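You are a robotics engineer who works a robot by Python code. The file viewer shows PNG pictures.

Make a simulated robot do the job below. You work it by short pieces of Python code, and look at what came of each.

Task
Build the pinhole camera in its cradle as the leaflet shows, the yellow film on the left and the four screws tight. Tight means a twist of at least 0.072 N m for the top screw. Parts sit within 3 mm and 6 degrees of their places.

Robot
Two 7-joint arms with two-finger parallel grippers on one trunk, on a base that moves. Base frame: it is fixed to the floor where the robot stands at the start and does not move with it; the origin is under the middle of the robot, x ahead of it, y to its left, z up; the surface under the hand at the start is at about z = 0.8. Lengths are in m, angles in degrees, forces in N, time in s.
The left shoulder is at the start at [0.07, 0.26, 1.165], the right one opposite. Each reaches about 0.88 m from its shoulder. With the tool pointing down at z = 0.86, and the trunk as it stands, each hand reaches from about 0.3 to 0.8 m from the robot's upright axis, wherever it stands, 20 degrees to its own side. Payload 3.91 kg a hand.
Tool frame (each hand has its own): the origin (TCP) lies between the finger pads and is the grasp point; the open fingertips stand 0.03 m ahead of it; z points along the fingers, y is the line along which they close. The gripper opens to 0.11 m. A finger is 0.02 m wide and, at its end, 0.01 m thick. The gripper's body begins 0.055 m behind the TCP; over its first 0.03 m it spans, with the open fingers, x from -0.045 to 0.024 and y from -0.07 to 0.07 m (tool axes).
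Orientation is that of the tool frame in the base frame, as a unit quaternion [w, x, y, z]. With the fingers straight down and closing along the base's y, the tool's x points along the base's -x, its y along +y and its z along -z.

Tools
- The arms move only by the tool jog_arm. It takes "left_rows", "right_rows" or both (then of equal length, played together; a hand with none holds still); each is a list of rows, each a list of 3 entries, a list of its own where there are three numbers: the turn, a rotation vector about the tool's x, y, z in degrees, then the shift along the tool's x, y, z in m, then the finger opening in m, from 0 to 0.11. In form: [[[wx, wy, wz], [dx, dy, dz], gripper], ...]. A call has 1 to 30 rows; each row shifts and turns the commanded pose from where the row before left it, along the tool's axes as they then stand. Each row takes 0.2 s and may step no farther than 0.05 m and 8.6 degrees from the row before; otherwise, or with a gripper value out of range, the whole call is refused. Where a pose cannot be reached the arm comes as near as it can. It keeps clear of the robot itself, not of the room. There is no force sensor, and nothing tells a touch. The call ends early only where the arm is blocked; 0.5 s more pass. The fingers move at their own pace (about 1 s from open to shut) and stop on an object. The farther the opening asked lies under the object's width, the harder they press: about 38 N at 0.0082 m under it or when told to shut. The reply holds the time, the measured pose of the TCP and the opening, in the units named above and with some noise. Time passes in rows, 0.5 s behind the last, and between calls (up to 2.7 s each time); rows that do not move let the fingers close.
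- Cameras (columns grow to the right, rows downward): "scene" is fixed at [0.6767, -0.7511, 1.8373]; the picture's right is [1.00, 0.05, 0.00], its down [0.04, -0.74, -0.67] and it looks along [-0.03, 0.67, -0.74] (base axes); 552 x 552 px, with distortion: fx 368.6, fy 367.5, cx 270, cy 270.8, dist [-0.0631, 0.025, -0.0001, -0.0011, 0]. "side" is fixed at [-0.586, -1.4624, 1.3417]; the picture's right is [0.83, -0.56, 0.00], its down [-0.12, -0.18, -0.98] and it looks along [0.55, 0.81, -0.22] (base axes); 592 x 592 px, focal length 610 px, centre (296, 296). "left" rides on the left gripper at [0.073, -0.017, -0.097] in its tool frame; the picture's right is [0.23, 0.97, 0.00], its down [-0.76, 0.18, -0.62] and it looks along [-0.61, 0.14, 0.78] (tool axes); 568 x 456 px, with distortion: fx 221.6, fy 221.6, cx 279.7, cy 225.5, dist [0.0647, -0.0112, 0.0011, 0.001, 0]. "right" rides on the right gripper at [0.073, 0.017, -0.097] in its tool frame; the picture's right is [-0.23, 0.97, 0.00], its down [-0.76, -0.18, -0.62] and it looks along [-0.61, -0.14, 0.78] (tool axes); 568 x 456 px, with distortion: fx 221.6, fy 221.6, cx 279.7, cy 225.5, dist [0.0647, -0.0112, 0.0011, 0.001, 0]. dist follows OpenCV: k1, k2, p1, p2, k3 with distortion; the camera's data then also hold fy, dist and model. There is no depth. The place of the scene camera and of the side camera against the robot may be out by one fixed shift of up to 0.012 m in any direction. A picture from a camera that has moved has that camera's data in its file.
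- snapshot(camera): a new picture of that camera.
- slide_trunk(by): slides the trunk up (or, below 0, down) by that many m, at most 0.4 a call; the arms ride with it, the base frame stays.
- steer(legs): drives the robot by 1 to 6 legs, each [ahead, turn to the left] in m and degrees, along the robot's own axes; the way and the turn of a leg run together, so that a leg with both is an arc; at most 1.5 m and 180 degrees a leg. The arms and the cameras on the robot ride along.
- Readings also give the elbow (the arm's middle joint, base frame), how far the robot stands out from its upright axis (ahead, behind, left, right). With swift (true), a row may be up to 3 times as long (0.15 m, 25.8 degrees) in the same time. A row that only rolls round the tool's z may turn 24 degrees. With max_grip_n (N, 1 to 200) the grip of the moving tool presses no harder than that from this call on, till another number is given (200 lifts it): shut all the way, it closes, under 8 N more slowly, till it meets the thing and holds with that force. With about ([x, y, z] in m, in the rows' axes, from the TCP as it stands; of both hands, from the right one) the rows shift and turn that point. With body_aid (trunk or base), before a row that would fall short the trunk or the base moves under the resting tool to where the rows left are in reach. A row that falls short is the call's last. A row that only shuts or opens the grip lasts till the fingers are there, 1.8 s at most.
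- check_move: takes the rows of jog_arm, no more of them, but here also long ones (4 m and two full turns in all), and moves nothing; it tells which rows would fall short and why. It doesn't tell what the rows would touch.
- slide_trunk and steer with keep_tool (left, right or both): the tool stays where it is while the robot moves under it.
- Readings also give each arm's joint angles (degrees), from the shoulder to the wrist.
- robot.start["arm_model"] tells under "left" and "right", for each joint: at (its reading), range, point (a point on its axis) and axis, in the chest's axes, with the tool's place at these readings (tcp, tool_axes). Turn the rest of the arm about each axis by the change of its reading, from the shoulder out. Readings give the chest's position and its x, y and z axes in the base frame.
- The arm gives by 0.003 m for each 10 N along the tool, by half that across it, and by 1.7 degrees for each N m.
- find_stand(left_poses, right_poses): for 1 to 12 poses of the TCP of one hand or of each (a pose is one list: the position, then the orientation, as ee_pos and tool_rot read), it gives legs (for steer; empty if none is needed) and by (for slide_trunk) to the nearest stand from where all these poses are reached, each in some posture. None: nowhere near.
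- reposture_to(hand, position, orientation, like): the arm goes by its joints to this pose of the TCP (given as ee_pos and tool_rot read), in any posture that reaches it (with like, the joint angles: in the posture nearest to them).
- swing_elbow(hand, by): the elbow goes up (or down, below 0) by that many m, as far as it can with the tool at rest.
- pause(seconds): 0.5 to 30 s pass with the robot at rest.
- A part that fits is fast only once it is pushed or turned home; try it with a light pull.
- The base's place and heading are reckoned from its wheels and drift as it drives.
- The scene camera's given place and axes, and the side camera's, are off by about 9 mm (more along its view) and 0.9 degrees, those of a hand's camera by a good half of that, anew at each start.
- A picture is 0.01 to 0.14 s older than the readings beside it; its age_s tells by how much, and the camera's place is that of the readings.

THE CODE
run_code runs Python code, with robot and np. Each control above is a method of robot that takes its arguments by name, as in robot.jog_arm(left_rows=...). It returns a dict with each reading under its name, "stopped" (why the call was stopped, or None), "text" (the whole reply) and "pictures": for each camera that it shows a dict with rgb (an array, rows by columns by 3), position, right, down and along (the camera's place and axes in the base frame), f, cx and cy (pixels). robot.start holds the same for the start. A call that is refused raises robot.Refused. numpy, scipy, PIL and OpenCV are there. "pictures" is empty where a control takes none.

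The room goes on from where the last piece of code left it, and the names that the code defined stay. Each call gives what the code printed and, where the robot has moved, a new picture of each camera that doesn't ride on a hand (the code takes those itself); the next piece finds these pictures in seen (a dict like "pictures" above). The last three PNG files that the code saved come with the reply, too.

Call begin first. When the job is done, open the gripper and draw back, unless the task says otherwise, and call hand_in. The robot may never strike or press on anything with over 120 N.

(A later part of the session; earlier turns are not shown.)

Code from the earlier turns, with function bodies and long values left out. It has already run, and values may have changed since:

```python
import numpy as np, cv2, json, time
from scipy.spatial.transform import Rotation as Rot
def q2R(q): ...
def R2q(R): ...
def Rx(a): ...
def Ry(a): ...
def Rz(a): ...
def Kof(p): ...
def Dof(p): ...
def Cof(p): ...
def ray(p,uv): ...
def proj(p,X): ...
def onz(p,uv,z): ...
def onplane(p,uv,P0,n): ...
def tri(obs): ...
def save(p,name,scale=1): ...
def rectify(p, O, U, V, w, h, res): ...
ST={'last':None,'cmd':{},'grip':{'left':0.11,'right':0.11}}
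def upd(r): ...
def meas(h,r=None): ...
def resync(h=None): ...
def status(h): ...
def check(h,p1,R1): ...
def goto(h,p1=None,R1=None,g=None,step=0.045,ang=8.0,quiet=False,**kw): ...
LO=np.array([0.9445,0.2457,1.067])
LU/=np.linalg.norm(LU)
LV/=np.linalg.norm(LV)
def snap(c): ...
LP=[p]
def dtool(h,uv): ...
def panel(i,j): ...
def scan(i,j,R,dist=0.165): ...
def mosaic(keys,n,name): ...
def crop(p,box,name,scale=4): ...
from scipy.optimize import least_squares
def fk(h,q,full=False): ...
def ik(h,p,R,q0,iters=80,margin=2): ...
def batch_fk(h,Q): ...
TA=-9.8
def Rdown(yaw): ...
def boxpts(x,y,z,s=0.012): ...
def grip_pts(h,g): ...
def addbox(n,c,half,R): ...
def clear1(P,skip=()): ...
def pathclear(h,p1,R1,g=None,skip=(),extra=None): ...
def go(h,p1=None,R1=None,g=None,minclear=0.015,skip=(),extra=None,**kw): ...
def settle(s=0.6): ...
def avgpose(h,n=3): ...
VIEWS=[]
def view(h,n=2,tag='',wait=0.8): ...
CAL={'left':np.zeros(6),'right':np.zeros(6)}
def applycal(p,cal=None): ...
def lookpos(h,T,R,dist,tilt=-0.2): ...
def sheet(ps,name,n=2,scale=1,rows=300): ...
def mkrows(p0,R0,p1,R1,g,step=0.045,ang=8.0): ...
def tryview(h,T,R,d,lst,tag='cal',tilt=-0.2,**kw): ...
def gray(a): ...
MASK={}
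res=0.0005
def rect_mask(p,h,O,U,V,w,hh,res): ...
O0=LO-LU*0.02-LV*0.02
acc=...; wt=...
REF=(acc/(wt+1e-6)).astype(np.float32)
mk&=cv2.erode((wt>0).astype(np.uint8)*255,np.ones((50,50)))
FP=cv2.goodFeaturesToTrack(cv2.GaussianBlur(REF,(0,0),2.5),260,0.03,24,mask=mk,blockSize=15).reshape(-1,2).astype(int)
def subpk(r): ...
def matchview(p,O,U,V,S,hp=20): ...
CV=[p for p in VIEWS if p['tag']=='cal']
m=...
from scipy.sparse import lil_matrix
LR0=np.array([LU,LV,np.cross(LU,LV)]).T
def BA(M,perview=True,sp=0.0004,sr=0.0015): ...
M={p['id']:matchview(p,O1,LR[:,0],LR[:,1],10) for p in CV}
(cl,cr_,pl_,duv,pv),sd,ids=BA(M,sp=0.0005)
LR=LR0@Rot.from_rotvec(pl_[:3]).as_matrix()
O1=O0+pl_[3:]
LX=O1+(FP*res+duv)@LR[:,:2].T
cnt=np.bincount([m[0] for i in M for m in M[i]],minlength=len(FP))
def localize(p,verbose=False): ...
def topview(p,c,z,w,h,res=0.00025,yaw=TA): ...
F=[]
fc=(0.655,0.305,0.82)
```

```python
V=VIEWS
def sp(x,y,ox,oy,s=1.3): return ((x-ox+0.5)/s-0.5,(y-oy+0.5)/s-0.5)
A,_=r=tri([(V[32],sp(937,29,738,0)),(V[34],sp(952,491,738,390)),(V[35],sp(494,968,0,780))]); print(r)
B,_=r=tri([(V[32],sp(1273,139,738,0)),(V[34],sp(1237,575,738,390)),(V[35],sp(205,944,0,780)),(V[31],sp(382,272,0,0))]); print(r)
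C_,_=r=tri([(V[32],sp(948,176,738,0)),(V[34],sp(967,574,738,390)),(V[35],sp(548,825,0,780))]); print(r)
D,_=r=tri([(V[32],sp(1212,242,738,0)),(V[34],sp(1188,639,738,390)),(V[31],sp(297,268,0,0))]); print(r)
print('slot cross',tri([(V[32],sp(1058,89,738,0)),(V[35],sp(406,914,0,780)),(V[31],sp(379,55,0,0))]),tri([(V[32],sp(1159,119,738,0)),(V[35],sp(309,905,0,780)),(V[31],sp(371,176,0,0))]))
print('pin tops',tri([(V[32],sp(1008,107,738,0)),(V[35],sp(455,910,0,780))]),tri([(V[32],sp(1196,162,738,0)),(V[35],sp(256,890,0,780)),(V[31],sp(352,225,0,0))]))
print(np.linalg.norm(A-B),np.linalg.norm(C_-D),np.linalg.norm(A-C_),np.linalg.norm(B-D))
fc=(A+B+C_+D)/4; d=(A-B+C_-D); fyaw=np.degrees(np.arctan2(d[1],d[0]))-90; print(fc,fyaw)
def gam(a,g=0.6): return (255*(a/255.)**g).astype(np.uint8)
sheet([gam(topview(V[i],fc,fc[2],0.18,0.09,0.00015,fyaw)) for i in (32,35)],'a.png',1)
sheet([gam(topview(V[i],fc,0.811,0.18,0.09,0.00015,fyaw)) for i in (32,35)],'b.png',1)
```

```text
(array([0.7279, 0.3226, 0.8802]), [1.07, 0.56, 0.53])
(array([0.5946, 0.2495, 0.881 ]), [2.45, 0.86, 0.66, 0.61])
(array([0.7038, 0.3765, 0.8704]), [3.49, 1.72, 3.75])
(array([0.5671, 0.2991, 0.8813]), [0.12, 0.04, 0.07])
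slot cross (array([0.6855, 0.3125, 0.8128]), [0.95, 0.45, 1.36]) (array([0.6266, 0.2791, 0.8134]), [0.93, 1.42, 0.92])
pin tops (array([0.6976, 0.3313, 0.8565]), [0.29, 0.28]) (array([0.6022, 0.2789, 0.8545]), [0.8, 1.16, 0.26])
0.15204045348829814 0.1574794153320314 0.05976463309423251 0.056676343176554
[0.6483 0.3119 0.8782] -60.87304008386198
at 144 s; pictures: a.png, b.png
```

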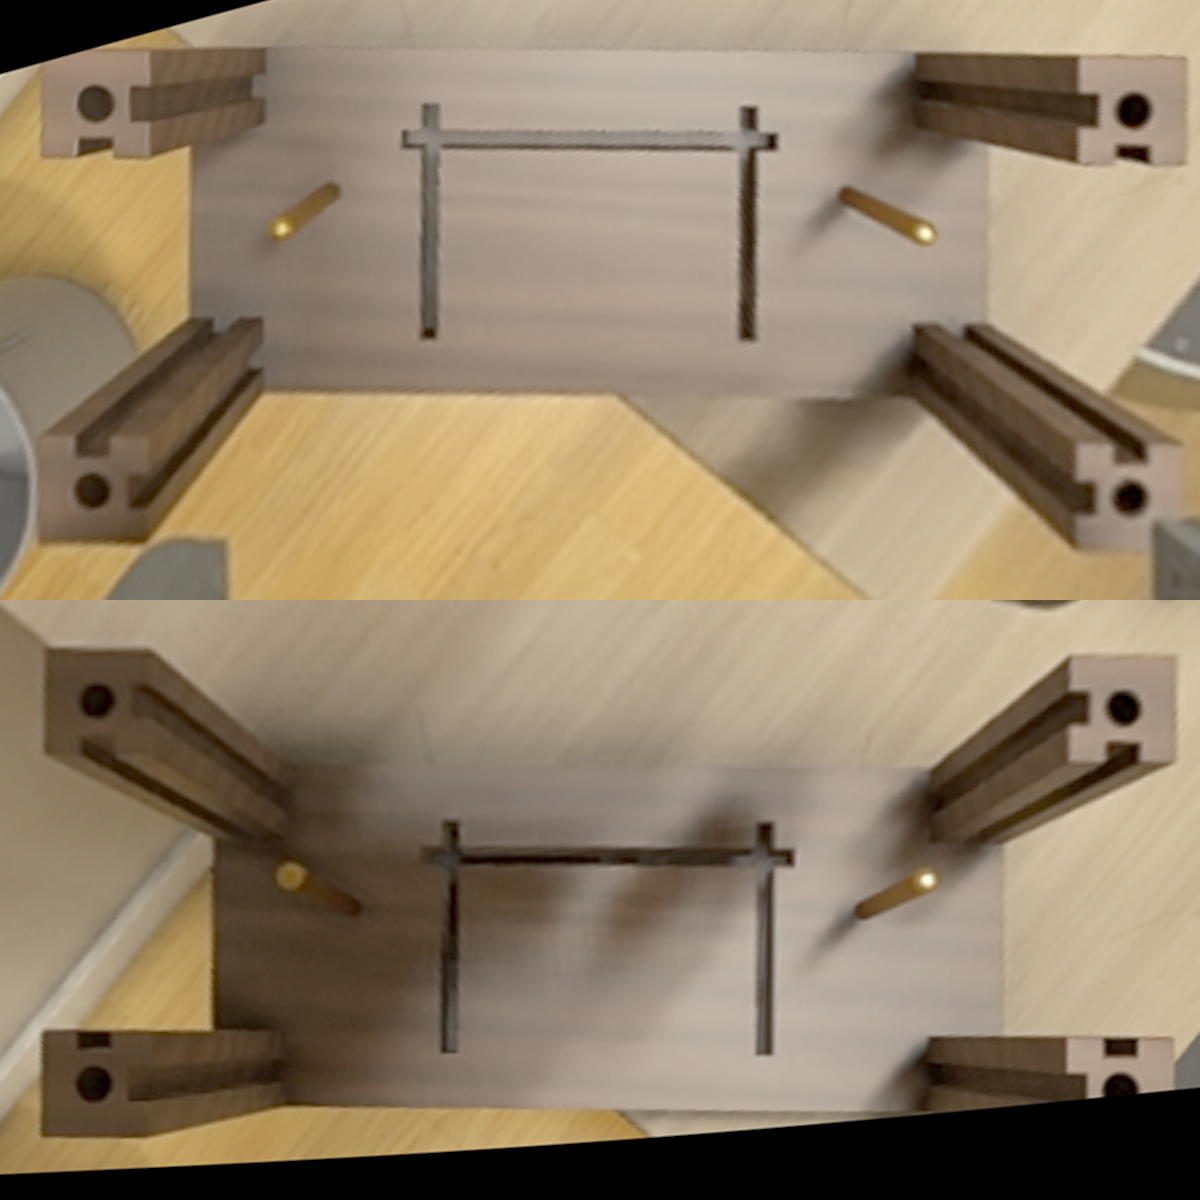

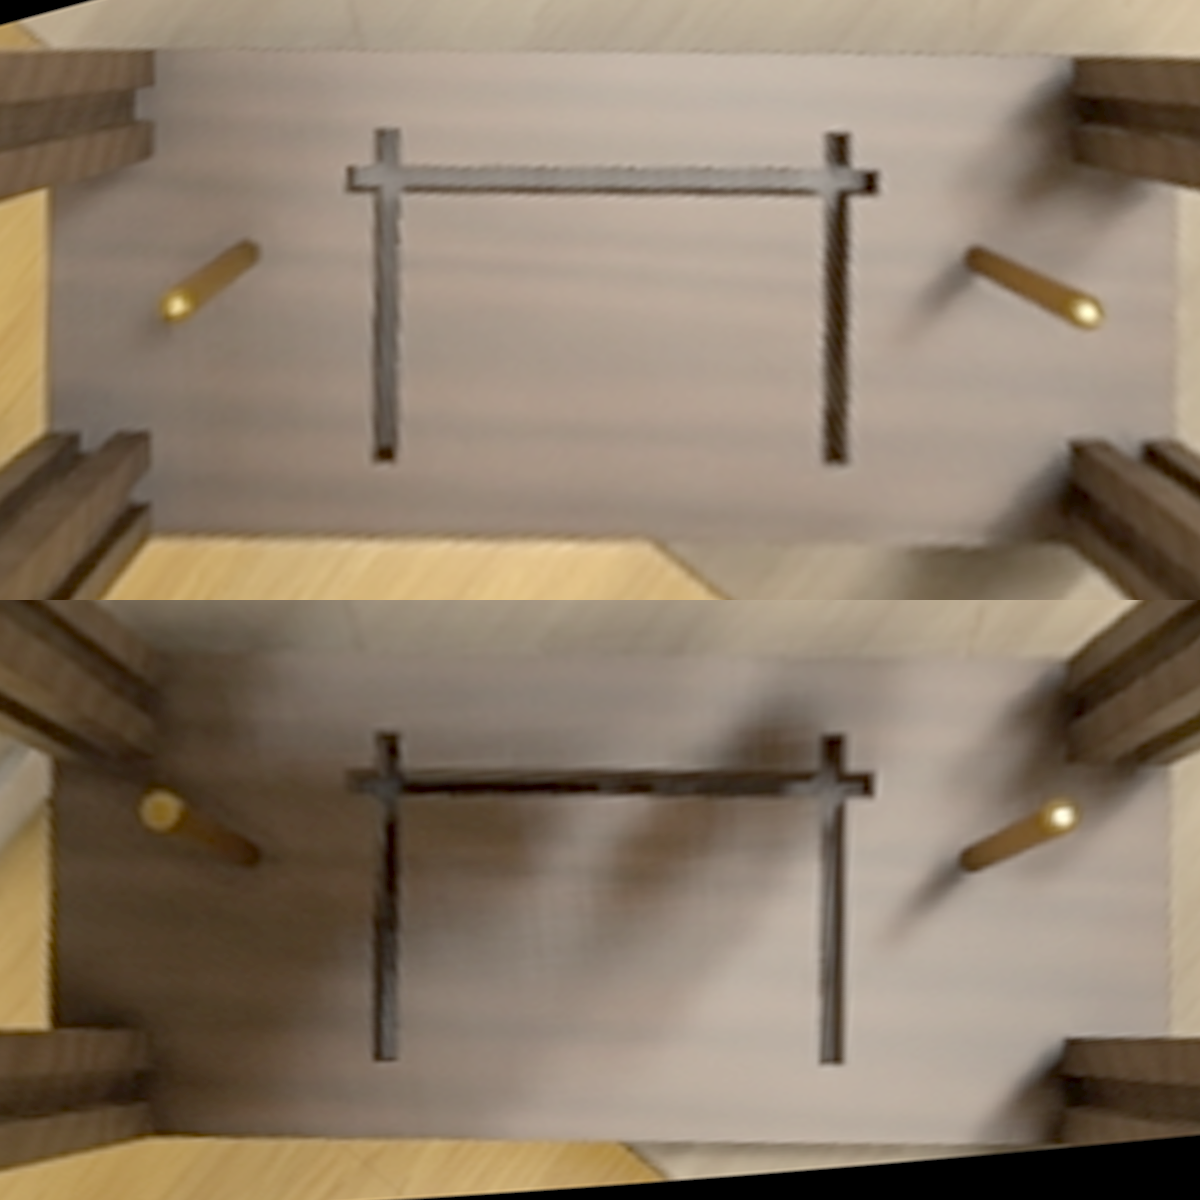

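```python
lib5 = r'''
from scipy.ndimage import map_coordinates, gaussian_filter
def poly(pts,closed=True):
    pts=[np.array(p,float) for p in pts]; n=len(pts)
    return [(pts[i],pts[(i+1)%n]) for i in range(n if closed else n-1)]
def rect_e(x0,x1,y0,y1,z): return poly([(x0,y0,z),(x1,y0,z),(x1,y1,z),(x0,y1,z)])
def circ_e(x,y,z,r,n=12): 
    r=r/np.cos(np.pi/n)
    return poly([(x+r*np.cos(a),y+r*np.sin(a),z) for a in np.arange(n)*2*np.pi/n])
def box_e(x0,x1,y0,y1,z0,z1,bottom=True):
    E=rect_e(x0,x1,y0,y1,z1)+[(np.array([x,y,z0]),np.array([x,y,z1])) for x in(x0,x1) for y in(y0,y1)]
    return E+(rect_e(x0,x1,y0,y1,z0) if bottom else [])
def bx(x0,x1,y0,y1,z0,z1): return (np.array([min(x0,x1),min(y0,y1),min(z0,z1)]),np.array([max(x0,x1),max(y0,y1),max(z0,z1)]))
def occluded(o,X,boxes,eps=0.00015):
    d=X-o; occ=np.zeros(len(X),bool); d=np.where(np.abs(d)<1e-12,1e-12,d)
    for lo,hi in boxes:
        t0=(lo+eps-o)/d; t1=(hi-eps-o)/d
        tn=np.minimum(t0,t1).max(1); tf=np.maximum(t0,t1).min(1)
        occ|=(tn<tf)&(tn<1)&(tf>0)
    return occ
def finger_boxes(g,m=0.002):
    return [bx(-.0105-m,.0105+m,s*(g/2-m*0.25),s*(g/2+.011+m),-.0,.03+m) for s in(1,-1)]+[bx(-.0125-m,.0125+m,s*(g/2-m*0.25),s*(g/2+.02+m),-.06,0.008) for s in(1,-1)]+[bx(-.045,.028,-.1,.1,-.09,-.052)]
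def poseof(P):
    R=Rz(P['yaw'])@Rx(P.get('rx',0))@Ry(P.get('ry',0)); return np.array([P['x'],P['y'],P['z']]),R
def prep(p):
    if 'lin' not in p: p['lin']=(p['rgb']/255.)**1.0*255
    return p['lin']
def samples(model,P,p,spacing=1.5,extra_occ=(),endgap=1.5):
    E,B=model(P); t,R=poseof(P); A=np.array([e[0] for e in E]); Bb=np.array([e[1] for e in E])
    Aw=A@R.T+t; Bw=Bb@R.T+t; al=np.array(p['along'])
    front=((Aw-p['position'])@al>0.02)&((Bw-p['position'])@al>0.02)
    ln=np.linalg.norm(proj(p,Aw)-proj(p,Bw),axis=1)
    ei=[];ts=[]
    for i in np.where(front)[0]:
        L=min(ln[i],400)
        if L<2*endgap+spacing: tt=[0.5]
        else: tt=np.linspace(endgap/L,1-endgap/L,max(1,int((L-2*endgap)/spacing)))
        ei+=[i]*len(tt); ts+=list(tt)
    ei=np.array(ei,int); ts=np.array(ts)
    if len(ei)==0: return ei,ts
    X=A[ei]+(Bb-A)[ei]*ts[:,None]; Xw=X@R.T+t
    ok=~occluded((p['position']-t)@R,X,B)
    for (to,Ro,Bo) in extra_occ: ok&=~occluded((p['position']-to)@Ro,(Xw-to)@Ro,Bo,eps=-0.0005)
    if 'tcp' in p: ok&=~occluded((p['position']-p['tcp'])@p['R'],(Xw-p['tcp'])@p['R'],finger_boxes(p['open']))
    uv=proj(p,Xw); H,W=p['rgb'].shape[:2]; d=Xw-p['position']
    ok&=(uv[:,0]>5)&(uv[:,0]<W-6)&(uv[:,1]>5)&(uv[:,1]<H-6)&(d@al/np.linalg.norm(d,axis=1)>0.5)
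    return ei[ok],ts[ok]
def find_edges(p,uv,n,rng_,thr):
    I=prep(p); s=np.arange(-rng_-1,rng_+1.01,0.25); tg=np.c_[-n[:,1],n[:,0]]; prof=0
    for k in(-1,0,1):
        pts=uv[:,None,:]+n[:,None,:]*s[None,:,None]+tg[:,None,:]*k*0.7
        prof=prof+cv2.remap(I.astype(np.float32),pts[...,0].astype(np.float32),pts[...,1].astype(np.float32),cv2.INTER_CUBIC)/3
    g=np.linalg.norm(prof[:,4:]-prof[:,:-4],axis=2); sc=s[2:-2]
    pk=np.zeros_like(g,bool); pk[:,1:-1]=(g[:,1:-1]>=g[:,:-2])&(g[:,1:-1]>g[:,2:])
    score=np.where(pk,g*np.exp(-0.5*(sc/(rng_*0.7))**2),0); j=np.clip(score.argmax(1),1,g.shape[1]-2); r=np.arange(len(j))
    a,b,c=g[r,j-1],g[r,j],g[r,j+1]; off=sc[j]+0.25*np.clip(0.5*(a-c)/(a-2*b+c-1e-9),-1,1)
    return off,(score.max(1)>0)&(b>thr),b
def fit(model,P,free,views,ranges=(4,2.5,1.5,1.2),pv=True,prior=None,thr=7,extra_occ=(),verbose=True,pvs=(0.0017,0.0005),sig=0.6):
    P=dict(P); P0=dict(P); nv=len(views); dv=np.zeros((nv,6)); prior=prior or {}
    sc=np.array([0.057 if k in('yaw','rx','ry') else 1e-4 for k in free])
    def mv(p,d):
        q=dict(p); C=Cof(p)@Rot.from_rotvec(d[:3]).as_matrix(); q['position']=p['position']+Cof(p)@d[3:]; q['right'],q['down'],q['along']=C.T; return q
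    def ends(P):
        E,_=model(P); t,R=poseof(P); return np.array([e[0] for e in E])@R.T+t,np.array([e[1] for e in E])@R.T+t
    for rg in ranges:
        obs=[]; A,B=ends(P)
        for k,p in enumerate(views):
            prep(p); q=mv(p,dv[k]); ei,ts=samples(model,P,q,extra_occ=extra_occ)
            if len(ei)==0: obs.append((ei,ts,np.zeros((0,2)),np.zeros((0,2)),np.zeros(0))); continue
            X=A[ei]+(B-A)[ei]*ts[:,None]; uv=proj(q,X); d=proj(q,X+(B-A)[ei]*1e-3)-uv; d/=np.linalg.norm(d,axis=1)[:,None]+1e-12; n=np.c_[-d[:,1],d[:,0]]
            off,ok,st=find_edges(q,uv,n,rg,thr)
            obs.append((ei[ok],ts[ok],(uv+n*off[:,None])[ok],n[ok],np.minimum(st[ok]/25,1)))
        def resv(k,AB,d):
            ei,ts,m,n,w=obs[k]
            if len(ei)==0: return np.zeros(0)
            return ((proj(mv(views[k],d),AB[0][ei]+(AB[1]-AB[0])[ei]*ts[:,None])-m)*n).sum(1)
        for it in range(4):
            AB=ends(P); e=[resv(k,AB,dv[k]) for k in range(nv)]; ea=np.concatenate(e); nf=len(free); N=nf+(6*nv if pv else 0)
            J=np.zeros((len(ea),N))
            for j,key in enumerate(free):
                Q=dict(P); Q[key]=Q.get(key,0)+sc[j]*0.1; AB2=ends(Q); J[:,j]=(np.concatenate([resv(k,AB2,dv[k]) for k in range(nv)])-ea)/(sc[j]*0.1)
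            Hp=np.zeros(N); gp=np.zeros(N)
            for j,key in enumerate(free):
                s_=prior.get(key,sc[j]*100); Hp[j]=1/s_**2; gp[j]=(P.get(key,0)-P0.get(key,0))/s_**2
            if pv:
                r0=0
                for k in range(nv):
                    f_=0.4 if views[k].get('nloc',0)>=15 else 1
                    for j in range(6):
                        d=dv[k].copy(); d[j]+=1e-5; J[r0:r0+len(e[k]),nf+6*k+j]=(resv(k,AB,d)-e[k])/1e-5
                        s_=f_*(pvs[0] if j<3 else pvs[1]); Hp[nf+6*k+j]=1/s_**2; gp[nf+6*k+j]=dv[k,j]/s_**2
                    r0+=len(e[k])
            w=np.concatenate([o[4] for o in obs])/(1+(ea/(0.25*rg))**2)/sig**2
            H=J.T@(J*w[:,None])+np.diag(Hp); dx=-np.linalg.solve(H,J.T@(w*ea)+gp)
            for j,key in enumerate(free): P[key]=P.get(key,0)+dx[j]
            if pv: dv+=dx[nf:].reshape(-1,6)
    sd=np.sqrt(np.diag(np.linalg.inv(H)))
    if verbose:
        print('fit n',[len(o[0]) for o in obs],'med px',round(float(np.median(np.abs(ea))),3))
        print('  '+'  '.join(f"{k}={P[k]:.2f}({s:.2f})" if k in('yaw','rx','ry') else f"{k}={P[k]*1000:.2f}({s*1000:.2f})" for k,s in zip(free,sd)))
    return P,[mv(p,d) for p,d in zip(views,dv)]
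def overlay(p,items,scale=4,box=None,g=0.7,margin=14,extra_occ=()):
    pts=[]
    for model,P in items:
        E,_=model(P); t,R=poseof(P); ei,ts=samples(model,P,p,spacing=1.3,endgap=0.01,extra_occ=extra_occ)
        A=np.array([e[0] for e in E]); B=np.array([e[1] for e in E])
        pts.append(proj(p,(A[ei]+(B-A)[ei]*ts[:,None])@R.T+t) if len(ei) else np.zeros((0,2)))
    al=np.vstack(pts); H,W=p['rgb'].shape[:2]
    if box is None:
        if len(al)==0: al=np.array([[280,120.]])
        box=(max(0,int(al[:,0].min())-margin),max(0,int(al[:,1].min())-margin),min(W,int(al[:,0].max())+margin),min(H,int(al[:,1].max())+margin))
    x0,y0,x1,y1=box
    im=cv2.resize(gam(p['rgb'][y0:y1,x0:x1],g),None,fx=scale,fy=scale,interpolation=cv2.INTER_CUBIC)
    for uv,col in zip(pts,[(0,255,0),(0,220,255),(255,0,255),(255,255,0),(255,0,0)]*4):
        for u,v in uv:
            a,b=int(round((u-x0+.5)*scale-.5)),int(round((v-y0+.5)*scale-.5))
            if 0<=a<im.shape[1] and 0<=b<im.shape[0]: im[b,a]=col; im[b,max(a-1,0)]=col
    return im
def gam(a,g=0.6): return (255*(a/255.)**g).astype(np.uint8)
def pack(ims,name,W=1500):
    rows=[[]]; w=0
    for im in ims:
        if w+im.shape[1]>W and rows[-1]: rows.append([]); w=0
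        rows[-1].append(im); w+=im.shape[1]+4
    Wm=max(sum(i.shape[1]+4 for i in r) for r in rows); Hm=sum(max(i.shape[0] for i in r)+4 for r in rows); o=np.zeros((Hm,Wm,3),np.uint8); y=0
    for r in rows:
        x=0
        for im in r: o[y:y+im.shape[0],x:x+im.shape[1]]=im; x+=im.shape[1]+4
        y+=max(i.shape[0] for i in r)+4
    save(o,name)
def m_frame(P):
    L,W,hf,hp,s,gw,gd=[P[k] for k in('L','W','hf','hp','s','gw','gd')]; E=[];B=[bx(-W/2,W/2,-L/2,L/2,0,hf)]
    for sx in(1,-1):
        for sy in(1,-1):
            x0,x1,y0,y1=W/2,W/2-s,L/2,L/2-s; cx,cy=W/2-P['go'],L/2-P['go']
            o=[(x0,y0),(x0,y1),(cx+gw/2,y1),(cx+gw/2,y1+gd),(cx-gw/2,y1+gd),(cx-gw/2,y1),(x1,y1),(x1,cy-gw/2),(x1+gd,cy-gw/2),(x1+gd,cy+gw/2),(x1,cy+gw/2),(x1,y0)]
            E+=poly([(sx*a,sy*b,hp) for a,b in o])
            E+=[(np.array([sx*o[i][0],sy*o[i][1],hf]),np.array([sx*o[i][0],sy*o[i][1],hp])) for i in(0,1,6,11)]
            E+=circ_e(sx*(W/2-P['ho']),sy*(L/2-P['ho']),hp,P['hr'],10)
            B+=[bx(sx*x0,sx*(x1+gd),sy*y0,sy*(y1+gd),0,hp),bx(sx*x0,sx*(cx+gw/2),sy*y0,sy*y1,0,hp),bx(sx*x0,sx*x1,sy*y0,sy*(cy+gw/2),0,hp),bx(sx*x1,sx*(cx-gw/2),sy*y1,sy*(cy-gw/2),0,hp)]
    for sg in(1,-1):
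        E+=poly([(sg*W/2,-L/2+s,hf),(sg*W/2,L/2-s,hf)],False)+poly([(-W/2+s,sg*L/2,hf),(W/2-s,sg*L/2,hf)],False)
    if P.get('slots',1):
        by,sw,b0,b1,mx,my=[P[k] for k in('by','sw','b0','b1','mx','my')]; h=sw/2
        half=[(mx+h,by-h),(b1,by-h),(b1,by+h),(mx+h,by+h),(mx+h,my),(mx-h,my),(mx-h,by+h),(b0,by+h),(b0,by-h),(mx-h,by-h)]
        E+=poly([(a,b,hf) for a,b in half]+[(a,-b,hf) for a,b in half[::-1]])
    return E,B
def m_cradle(P):
    L,W,l,w=[P[k] for k in('L','W','l','w')]
    E=rect_e(-W/2,W/2,-L/2,L/2,0)+rect_e(-w/2,w/2,-l/2,l/2,0)
    return E,[]
'''
open('lib5.py','w').write(lib5); exec(lib5)
PF=dict(x=fc[0]+0.0015*np.sin(np.radians(fyaw))*1-0.0,y=fc[1]-0.0015*np.cos(np.radians(fyaw)),z=0.8,yaw=fyaw-0.3,L=0.168,W=0.072,hf=0.012,hp=0.080,s=0.0155,gw=0.0046,gd=0.003,go=0.0078,ho=0.0078,hr=0.0025,by=0.0335,sw=0.0036,b0=-0.024,b1=0.025,mx=0.0175,my=0.0395)
fv=[V[i] for i in (0,1,2,31,32,33,34,35)]
PF,fv2=fit(m_frame,PF,['x','y','z','yaw'],fv,ranges=(4,3))
PF,fv2=fit(m_frame,PF,['x','y','yaw','L','W','hf','hp','s','gw','gd','go','ho','hr','by','sw','b0','b1','mx','my'],fv,ranges=(3,2,1.5,1.2))
pack([overlay(fv2[i],[(m_frame,PF)],4) for i in (4,7)],'a.png')
```

```text
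fit n [674, 706, 762, 681, 983, 679, 966, 998] med px 0.28
  x=647.61(0.20)  y=310.84(0.19)  z=801.05(0.18)  yaw=-61.34(0.04)
fit n [674, 700, 748, 673, 980, 667, 968, 994] med px 0.124
  x=647.66(0.21)  y=310.79(0.24)  yaw=-61.36(0.04)  L=167.45(0.62)  W=72.47(0.27)  hf=12.16(0.91)  hp=80.66(0.65)  s=15.87(0.06)  gw=5.10(0.09)  gd=2.96(0.05)  go=7.94(0.05)  ho=7.93(0.05)  hr=2.63(0.03)  by=33.32(0.13)  sw=3.78(0.03)  b0=-24.68(0.16)  b1=24.72(0.16)  mx=17.18(0.07)  my=39.38(0.20)
at 144 s; pictures: a.png
```

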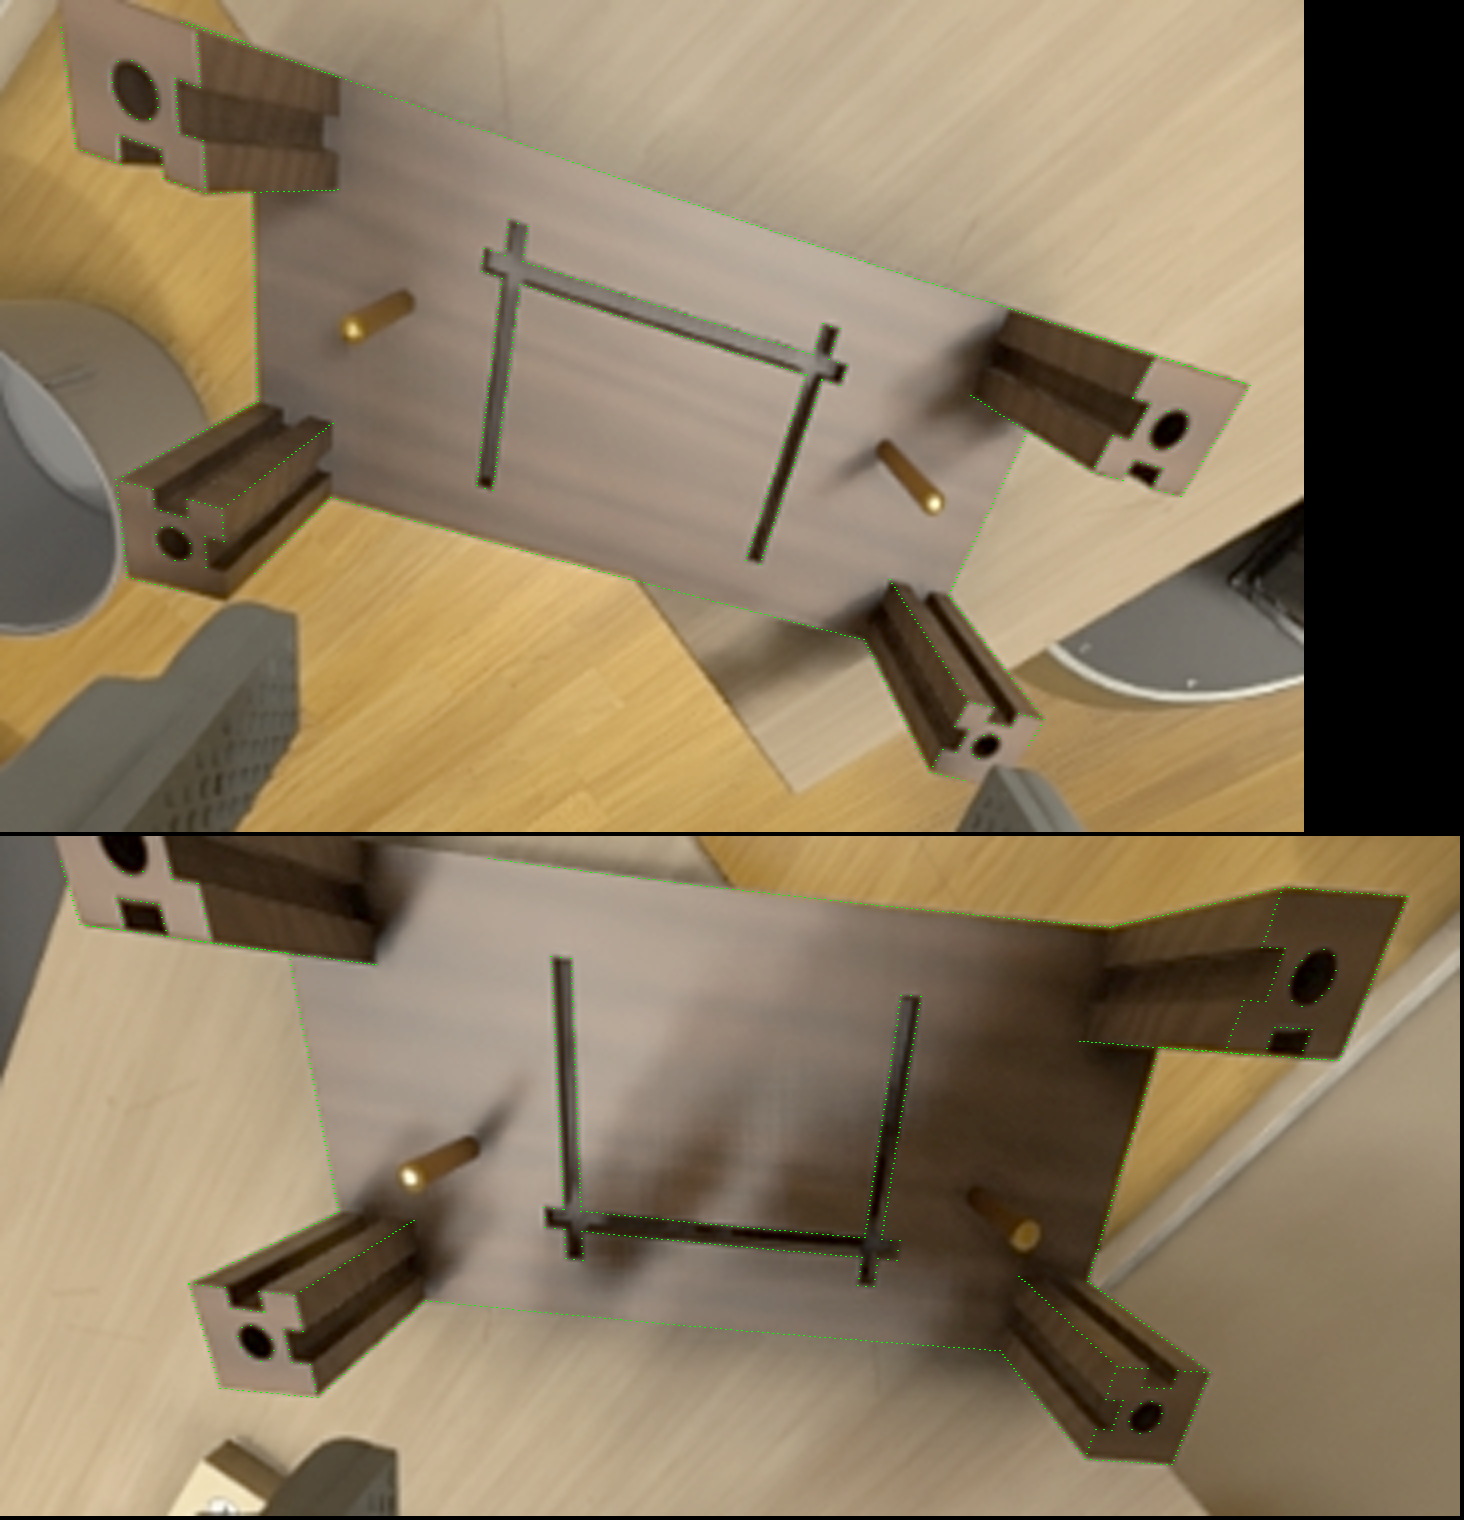

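```python
pack([topview(V[i],(0.615,0.069),0.814,0.26,0.16,0.0004,-10.2) for i in (17,30,16,29,7,21)],'a.png')
```

```text
at 144 s; pictures: a.png
```

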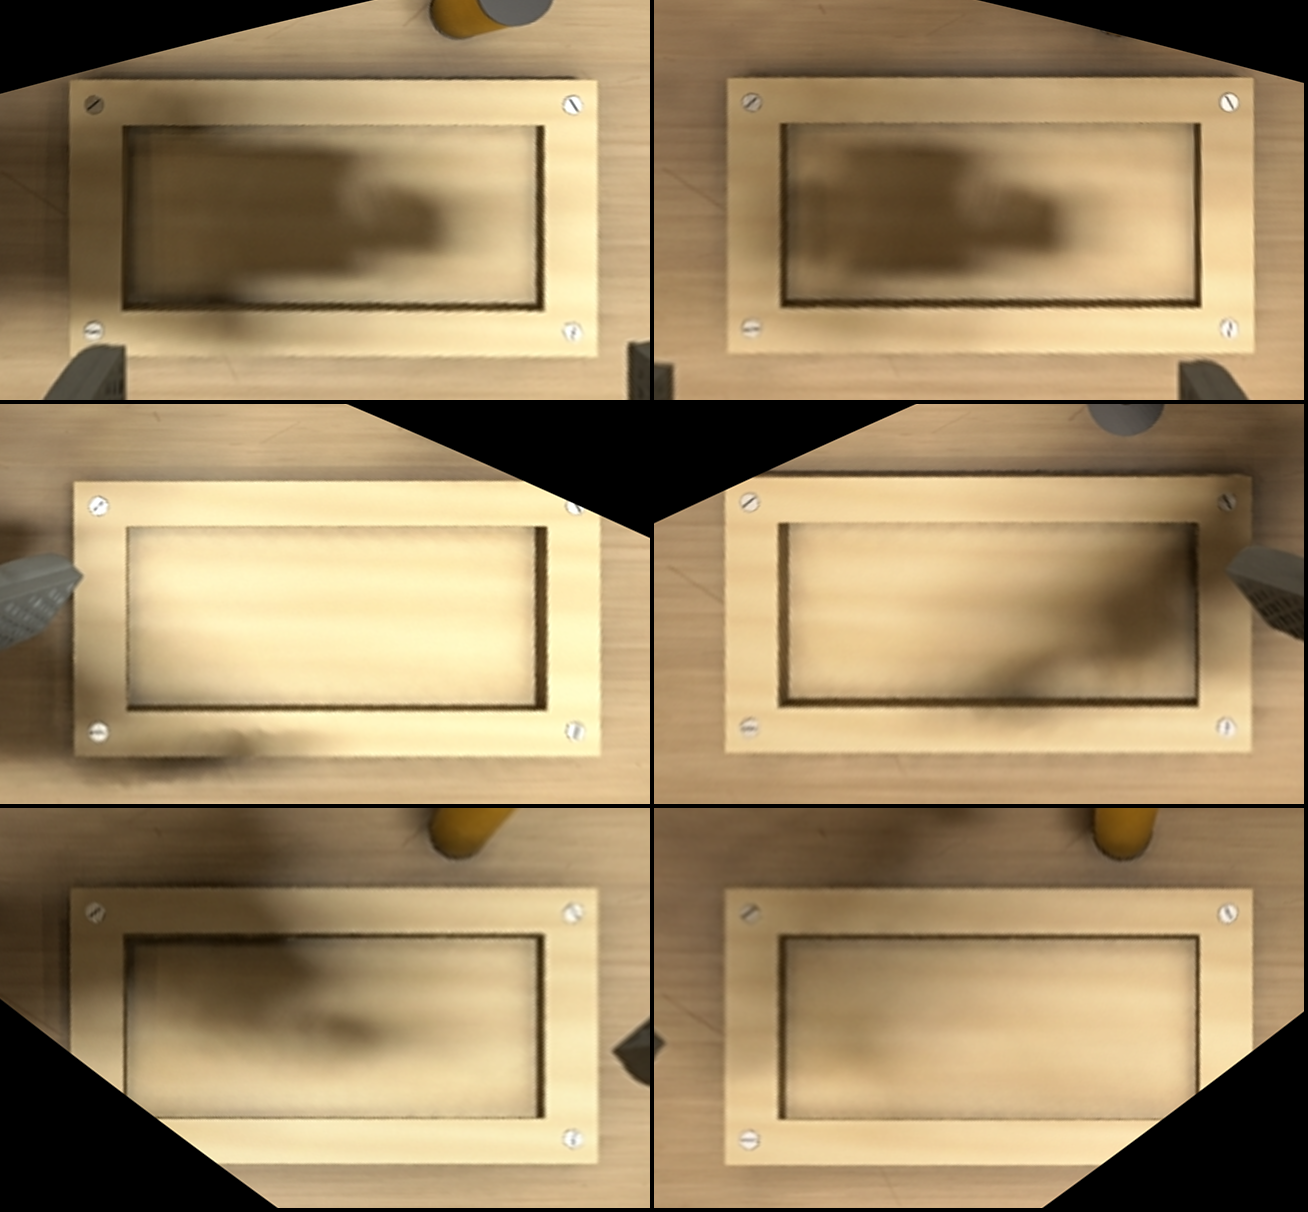

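```python
def m_cradle(P):
    L,W,l,w,d=[P[k] for k in('L','W','l','w','d')]
    E=rect_e(-W/2,W/2,-L/2,L/2,0)+rect_e(-w/2,w/2,-l/2,l/2,0)
    if P.get('floor',0): E+=rect_e(-w/2,w/2,-l/2,l/2,-d)+rect_e(-W/2,W/2,-L/2,L/2,-P['H'])
    for sx in(1,-1):
        for sy in(1,-1): E+=circ_e(sx*P['sx'],sy*P['sy'],0.0005,0.004,10)
    B=[bx(s*w/2,s*W/2,-L/2,L/2,-.02,0) for s in(1,-1)]+[bx(-W/2,W/2,s*l/2,s*L/2,-.02,0) for s in(1,-1)]
    return E,B
c0=np.array([0.615,0.069,0])+Rz(-10.2)@np.array([-0.007,-0.004,0])
PC=dict(x=c0[0],y=c0[1],z=0.814,yaw=-10.2,L=0.211,W=0.110,l=0.168,w=0.073,d=0.008,H=0.014,sx=0.045,sy=0.0955)
cv_=[V[i] for i in range(4,31) if i not in(11,24)]
PC,cv2_=fit(m_cradle,PC,['x','y','z','yaw','L','W','sx','sy'],cv_,ranges=(4,2.5,1.5))
PC['floor']=1
PC,cv2_=fit(m_cradle,PC,['x','y','z','yaw','rx','ry','L','W','l','w','sx','sy','d','H'],cv_,ranges=(2.5,1.5,1.2,1.0))
for p,q in zip(cv_,cv2_): print(p['id'],p['h'],p['nloc'],((proj(q,[PC['x'],PC['y'],PC['z']])-proj(p,[PC['x'],PC['y'],PC['z']]))).round(2),((onz(applycal(dict(p)),proj(q,[PC['x'],PC['y'],PC['z']]),PC['z'])-[PC['x'],PC['y'],PC['z']])*1000).round(2))
pack([overlay(q,[(m_cradle,PC)],4) for q in cv2_ if q['id'] in(17,19,29)],'a.png')
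```

```text
fit n [531, 358, 653, 696, 475, 595, 270, 505, 650, 706, 672, 763, 823, 623, 622, 677, 697, 574, 369, 522, 540, 712, 693, 760, 843] med px 0.168
  x=607.66(0.06)  y=66.62(0.06)  z=816.82(0.07)  yaw=-10.19(0.01)  L=209.07(0.05)  W=109.17(0.03)  sx=44.96(0.06)  sy=94.84(0.06)
fit n [912, 717, 1278, 1308, 926, 1092, 536, 982, 1273, 1384, 1312, 1474, 1462, 1187, 1212, 1319, 1357, 1093, 737, 920, 1056, 1415, 1357, 899, 1509] med px 0.096
  x=607.46(0.06)  y=66.49(0.06)  z=811.51(0.17)  yaw=-10.20(0.01)  rx=-0.03(0.02)  ry=0.01(0.04)  L=212.81(0.13)  W=111.34(0.07)  l=170.30(0.10)  w=75.03(0.05)  sx=45.96(0.07)  sy=96.67(0.09)  d=8.37(0.05)  H=-0.09(0.03)
4 left 1 [-0.04  0.31] [-0.42 -0.15  0.  ]
5 left 58 [ 0.06 -0.02] [ 0.15 -2.31  0.  ]
6 left 28 [-0. -0.] [ 0.14 -0.4   0.  ]
7 left 33 [0.13 0.14] [0.65 1.25 0.  ]
8 left 37 [0.29 0.11] [-1.16  0.92  0.  ]
9 left 105 [0.35 0.24] [ 1.53 -0.88  0.  ]
10 left 106 [ 0.14 -0.02] [-0.12  0.52  0.  ]
12 left 32 [-0.17 -0.09] [ 0.36 -0.06  0.  ]
13 left 69 [ 0.31 -0.01] [-0.33  0.52  0.  ]
14 left 39 [ 0.25 -0.04] [ 1.37 -0.1   0.  ]
15 left 20 [-0.04 -0.  ] [0.62 0.92 0.  ]
16 left 0 [ 0.75 -1.64] [ 0.66 -1.49  0.  ]
17 left 0 [-0.65  0.52] [-0.51  0.61  0.  ]
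18 left 34 [0.   0.06] [-0.87 -1.99  0.  ]
19 right 29 [-0.03 -0.02] [-0.14  2.69  0.  ]
20 right 28 [-0.04 -0.14] [-0.23 -0.14  0.  ]
21 right 43 [0.4  0.08] [-0.13 -0.68  0.  ]
22 right 75 [ 0.31 -0.03] [-0.4  -0.44  0.  ]
23 right 126 [0.2  0.05] [-1.51 -0.21  0.  ]
25 right 49 [-0.13  0.06] [0.43 0.09 0.  ]
26 right 66 [0.11 0.  ] [-0.82  0.84  0.  ]
27 right 38 [ 0.07 -0.44] [-0.81  0.82  0.  ]
28 right 16 [-0.06  0.03] [0.26 0.01 0.  ]
29 right 0 [-1.28  0.87] [-1.29  1.08  0.  ]
30 right 0 [ 0.45 -0.54] [ 0.28 -0.59  0.  ]
at 144 s; pictures: none, as the robot has not moved
```

```python
PC=dict(x=0.6076,y=0.0666,z=0.814,yaw=-10.2,L=0.211,W=0.110,l=0.1688,w=0.0738,d=0.008,H=0.014,sx=0.0455,sy=0.0957,floor=0)
PC,cv2_=fit(m_cradle,PC,['x','y','z','yaw','L','W','l','w','sx','sy'],cv_,ranges=(1.5,1.2,1.0))
pack([overlay(q,[(m_cradle,PC)],4) for q in cv2_ if q['id'] in(17,19,9,13)],'b.png')
```

```text
fit n [536, 388, 652, 693, 474, 599, 271, 510, 649, 706, 670, 758, 828, 620, 620, 673, 697, 579, 384, 521, 534, 721, 692, 469, 843] med px 0.084
  x=607.46(0.06)  y=66.50(0.06)  z=811.41(0.18)  yaw=-10.20(0.01)  L=212.91(0.13)  W=111.40(0.07)  l=170.27(0.11)  w=75.08(0.05)  sx=46.02(0.07)  sy=96.75(0.08)
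at 144 s; pictures: none, as the robot has not moved
```

View /workdir/runs/start0/b.png

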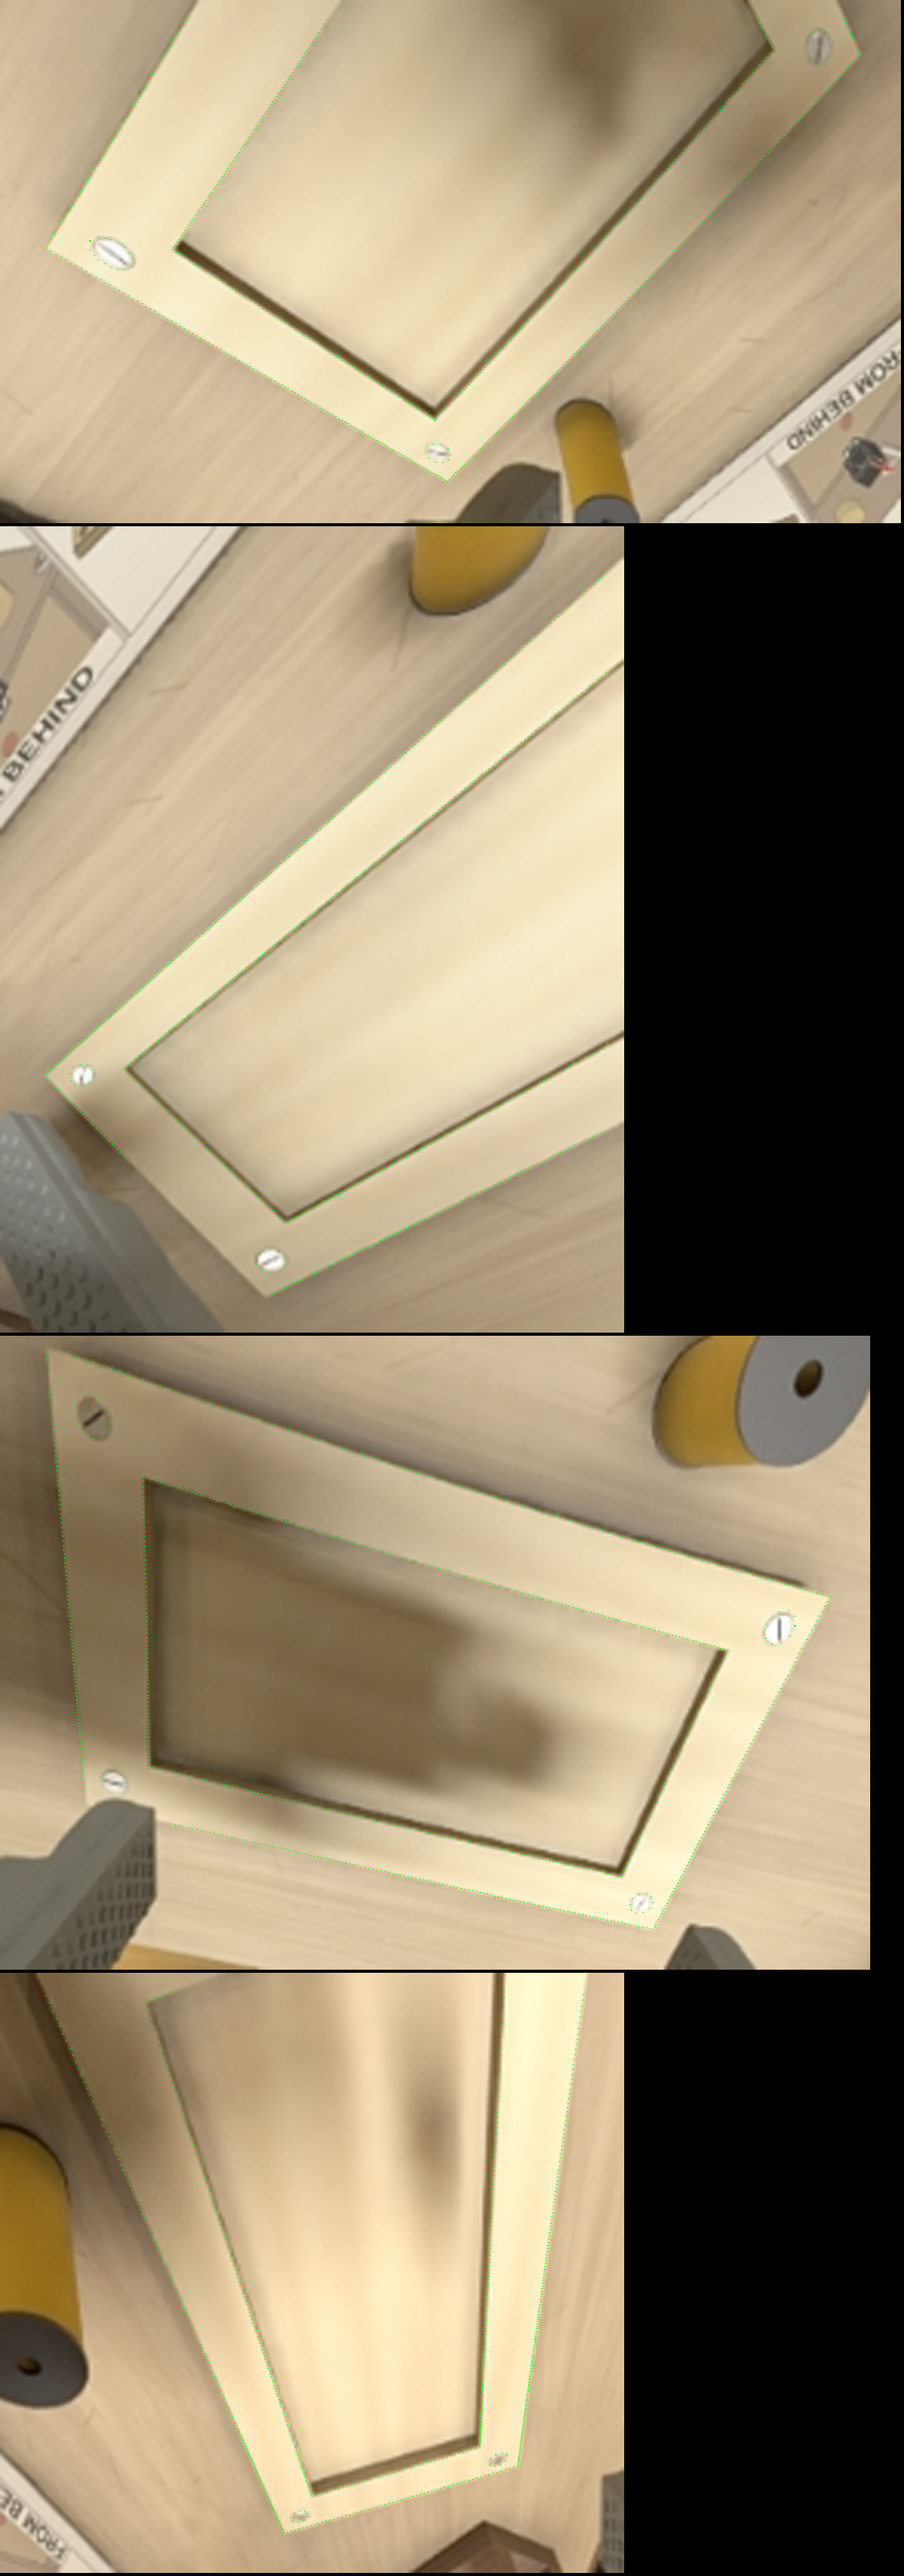

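```python
NOM={}
for h in['left','right']:
    vs=[p for p in VIEWS if p['h']==h]
    t=np.array([p['R'].T@(p['pos0']-p['tcp']) for p in vs]); Rr=Rot.from_matrix([p['R'].T@p['C0'] for p in vs])
    NOM[h]=(t.mean(0),Rr.mean().as_matrix()); print(h,t.mean(0),t.std(0),np.degrees((Rr*Rr.mean().inv()).as_rotvec().std(0)))
def mount(h):
    t,C=NOM[h]; c=CAL[h]; return t+C@c[3:],C@Rot.from_rotvec(c[:3]).as_matrix()
def toolof(p):
    t,C=mount(p['h']); R=Cof(p)@C.T; return p['position']-R@t,R
def intool(p):
    q=dict(p); t,C=mount(p['h']); q['position']=t; q['right'],q['down'],q['along']=C.T; q['tcp']=np.zeros(3); q['R']=np.eye(3); return q
def setgrip(h,g,**kw):
    ST['grip'][h]=g
    r=upd(robot.jog_arm(**{h+'_rows':[[[0,0,0],[0,0,0],float(g)]]},**kw))
    if r['stopped']: print('STOP',r['text'])
    return r[h+'_opening']
go('left',[0.62,0.12,1.0],Rdown(170),quiet=True)
FG={'left':[],'right':[]}
for h in FG:
    for g in [0.08,0.05,0.02,0.0]:
        setgrip(h,g); FG[h].append(view(h,tag='fing',wait=0.5)); print(FG[h][-1]['open'])
def m_fing(g):
    def m(P):
        E=[]
        for s in(1,-1): E+=poly([(-P['w'],s*g/2,-0.02),(-P['w'],s*g/2,0.03),(P['w'],s*g/2,0.03),(P['w'],s*g/2,-0.02)],False)
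        return E,[]
    return m
def notool(q): q=dict(q); q.pop('tcp'); return q
P0_=dict(x=0,y=0,z=0,yaw=0,w=0.01)
pack([overlay(notool(intool(p)),[(m_fing(p['open']),P0_)],5,box=(190,130,420,260) if h=='left' else (170,140,400,270)) for h in FG for p in FG[h][1:3]],'a.png',1200)
```

```text
left [ 0.0725 -0.0172 -0.097 ] [0.0007 0.0008 0.001 ] [0.0918 0.1017 0.0883]
right [ 0.073   0.0169 -0.096 ] [0.0008 0.001  0.0008] [0.104  0.0794 0.1093]
0.0799
0.0502
0.02
0.0
0.0803
0.0501
0.0202
0.0
at 158 s; pictures: scene, side
```

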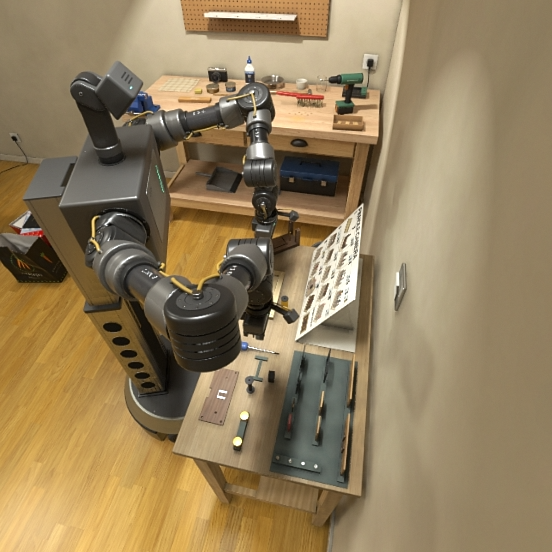

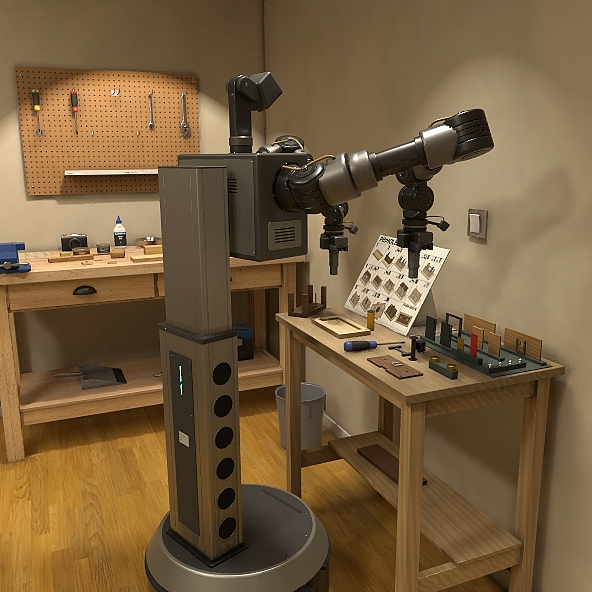

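```python
for q in cv2_:
    p=V[q['id']]; h=p['h']
    tv,Rv=toolof(q)
    tp,Rp=toolof(applycal(dict(p)))
    qq,_=fk(h,p['J'])
    print(p['id'],h,'vis-reading',((tv-p['tcp'])*1000).round(1),np.degrees(Rot.from_matrix(Rv@p['R'].T).as_rotvec()).round(2),'| vis-pic',((tv-tp)*1000).round(1),np.degrees(Rot.from_matrix(Rv@Rp.T).as_rotvec()).round(2),'| vis-cmd',((tv-p['cmd'][0])*1000).round(1))
pack([overlay(notool(intool(p)),[(m_fing(p['open']),P0_)],4,box=(200,140,380,260) if h=='left' else (190,150,370,270)) for h in FG for p in FG[h][1:3]],'a.png',1500)
```

```text
4 left vis-reading [-0.6  1.6  0.6] [-0.06 -0.23 -0.07] | vis-pic [0.6 0.5 0.5] [-0.02 -0.06 -0.13] | vis-cmd [0.2 0.6 0. ]
5 left vis-reading [-0.5  0.9 -0. ] [-0.19 -0.03 -0.01] | vis-pic [-0.5  1.6 -0.7] [ 0.04 -0.08 -0.01] | vis-cmd [ 0.6  0.8 -0.7]
6 left vis-reading [ 0.3 -0.5 -0.7] [ 0.07 -0.    0.11] | vis-pic [-0.2 -0.1 -1.7] [ 0.08  0.   -0.05] | vis-cmd [ 1.1 -3.2 -0.9]
7 left vis-reading [ 0.9  1.5 -0.6] [ 0.06  0.12 -0.11] | vis-pic [-0.5 -1.1 -0.3] [-0.09  0.07 -0.1 ] | vis-cmd [ 0.3 -0.8 -0.4]
8 left vis-reading [ 1.2 -0.5  1.5] [-0.16  0.22 -0.15] | vis-pic [ 1.  -1.  -0.4] [-0.03 -0.04 -0.1 ] | vis-cmd [ 1.7 -1.2 -0.2]
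9 left vis-reading [-0.8 -0.  -0.2] [ 0.   -0.08 -0.15] | vis-pic [-1.3  0.7 -0.1] [ 0.05  0.07 -0.06] | vis-cmd [-0.4 -0.4  0.2]
10 left vis-reading [-0.   0.8  0.5] [-0.04  0.15  0.03] | vis-pic [ 0.  -0.4  0.5] [-0.   -0.03 -0.03] | vis-cmd [-0.5 -0.2  0.2]
12 left vis-reading [1.  0.2 0.7] [ 0.03  0.11 -0.09] | vis-pic [-0.2  0.1 -0.1] [-0.02  0.05  0.01] | vis-cmd [-0.4 -1.4  0.8]
13 left vis-reading [-0.4  0.8  0.8] [ 0.08 -0.06 -0.04] | vis-pic [ 0.3 -0.3  0.7] [-0.05 -0.03 -0.04] | vis-cmd [-0.6 -0.7 -0.2]
14 left vis-reading [-1.2 -0.5  0.1] [-0.01  0.    0.21] | vis-pic [-1.3  0.2 -0.1] [-0.04  0.02 -0.03] | vis-cmd [-0.7 -1.5 -0.1]
15 left vis-reading [ 0.1 -0.8  0.1] [-0.01  0.14 -0.12] | vis-pic [-0.6 -0.9  0.6] [-0.06  0.01  0.04] | vis-cmd [ 0.3 -0.9 -1.5]
16 left vis-reading [-0.7  0.8 -0.3] [ 0.3  -0.12 -0.1 ] | vis-pic [-0.4  1.2  0.5] [ 0.18  0.02 -0.08] | vis-cmd [-0.4 -0.6 -1.6]
17 left vis-reading [0.9 0.1 0.3] [-0.04 -0.   -0.04] | vis-pic [ 0.2 -0.5 -0.7] [-0.02 -0.06  0.01] | vis-cmd [ 0.7 -0.6 -1.2]
18 left vis-reading [-0.5  1.6  0.1] [ 0.05 -0.13  0.27] | vis-pic [ 0.6  1.  -0.9] [ 0.07 -0.05  0.16] | vis-cmd [ 0.2  1.1 -1.1]
19 right vis-reading [-0.9 -1.4 -2.1] [-0.01 -0.09  0.13] | vis-pic [ 0.  -1.1 -1.4] [-0.06 -0.09  0.03] | vis-cmd [ 0.6 -1.5 -1.2]
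20 right vis-reading [ 0.9 -0.3 -0.8] [-0.01 -0.11  0.09] | vis-pic [0.2 0.1 0.5] [ 0.   -0.01 -0.05] | vis-cmd [1.  0.5 0.6]
21 right vis-reading [ 0.8 -0.8  0.3] [-0.03  0.06 -0.21] | vis-pic [0.1 0.6 0. ] [ 0.03 -0.01 -0.01] | vis-cmd [ 1.4 -0.2 -0.3]
22 right vis-reading [-0.2 -0.6 -1.4] [ 0.05  0.08 -0.05] | vis-pic [0.  0.3 0.6] [-0.01 -0.09  0.02] | vis-cmd [-0.3  0.4 -0.7]
23 right vis-reading [ 0.5 -1.   0.7] [-0.    0.05 -0.02] | vis-pic [ 1.4 -0.1  1. ] [-0.02 -0.05 -0.01] | vis-cmd [-1.1  1.9 -0.6]
25 right vis-reading [ 0.  -0.9  0.8] [-0.07  0.14  0.  ] | vis-pic [-0.2 -0.   0.6] [-0.05  0.05 -0.01] | vis-cmd [-1.4  0.2 -0.1]
26 right vis-reading [-0.8 -1.7  0.4] [-0.09 -0.01  0.05] | vis-pic [ 0.6 -0.7  1. ] [-0.03 -0.1   0.01] | vis-cmd [ 0.2 -0.8  0.2]
27 right vis-reading [-1.2 -0.9 -0.2] [-0.04  0.   -0.02] | vis-pic [ 0.8 -0.7  0. ] [-0.03 -0.03  0.04] | vis-cmd [-0.2 -1.1 -0.9]
28 right vis-reading [-0.6 -0.3 -0.6] [ 0.02  0.2  -0.16] | vis-pic [-0.4 -0.3 -1.1] [-0.01 -0.01  0.01] | vis-cmd [ 0.4 -0.6  0.6]
29 right vis-reading [ 1.6 -2.1 -0.5] [-0.09 -0.17 -0.03] | vis-pic [ 0.4 -0.7  0.3] [-0.07  0.01 -0.01] | vis-cmd [ 1.7 -2.2 -0.4]
30 right vis-reading [-0.9  0.7  0.6] [ 0.04  0.15 -0.06] | vis-pic [-0.2  0.5  0.1] [ 0.05  0.01 -0.05] | vis-cmd [-0.6 -0.3 -0.7]
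at 158 s; pictures: a.png
```

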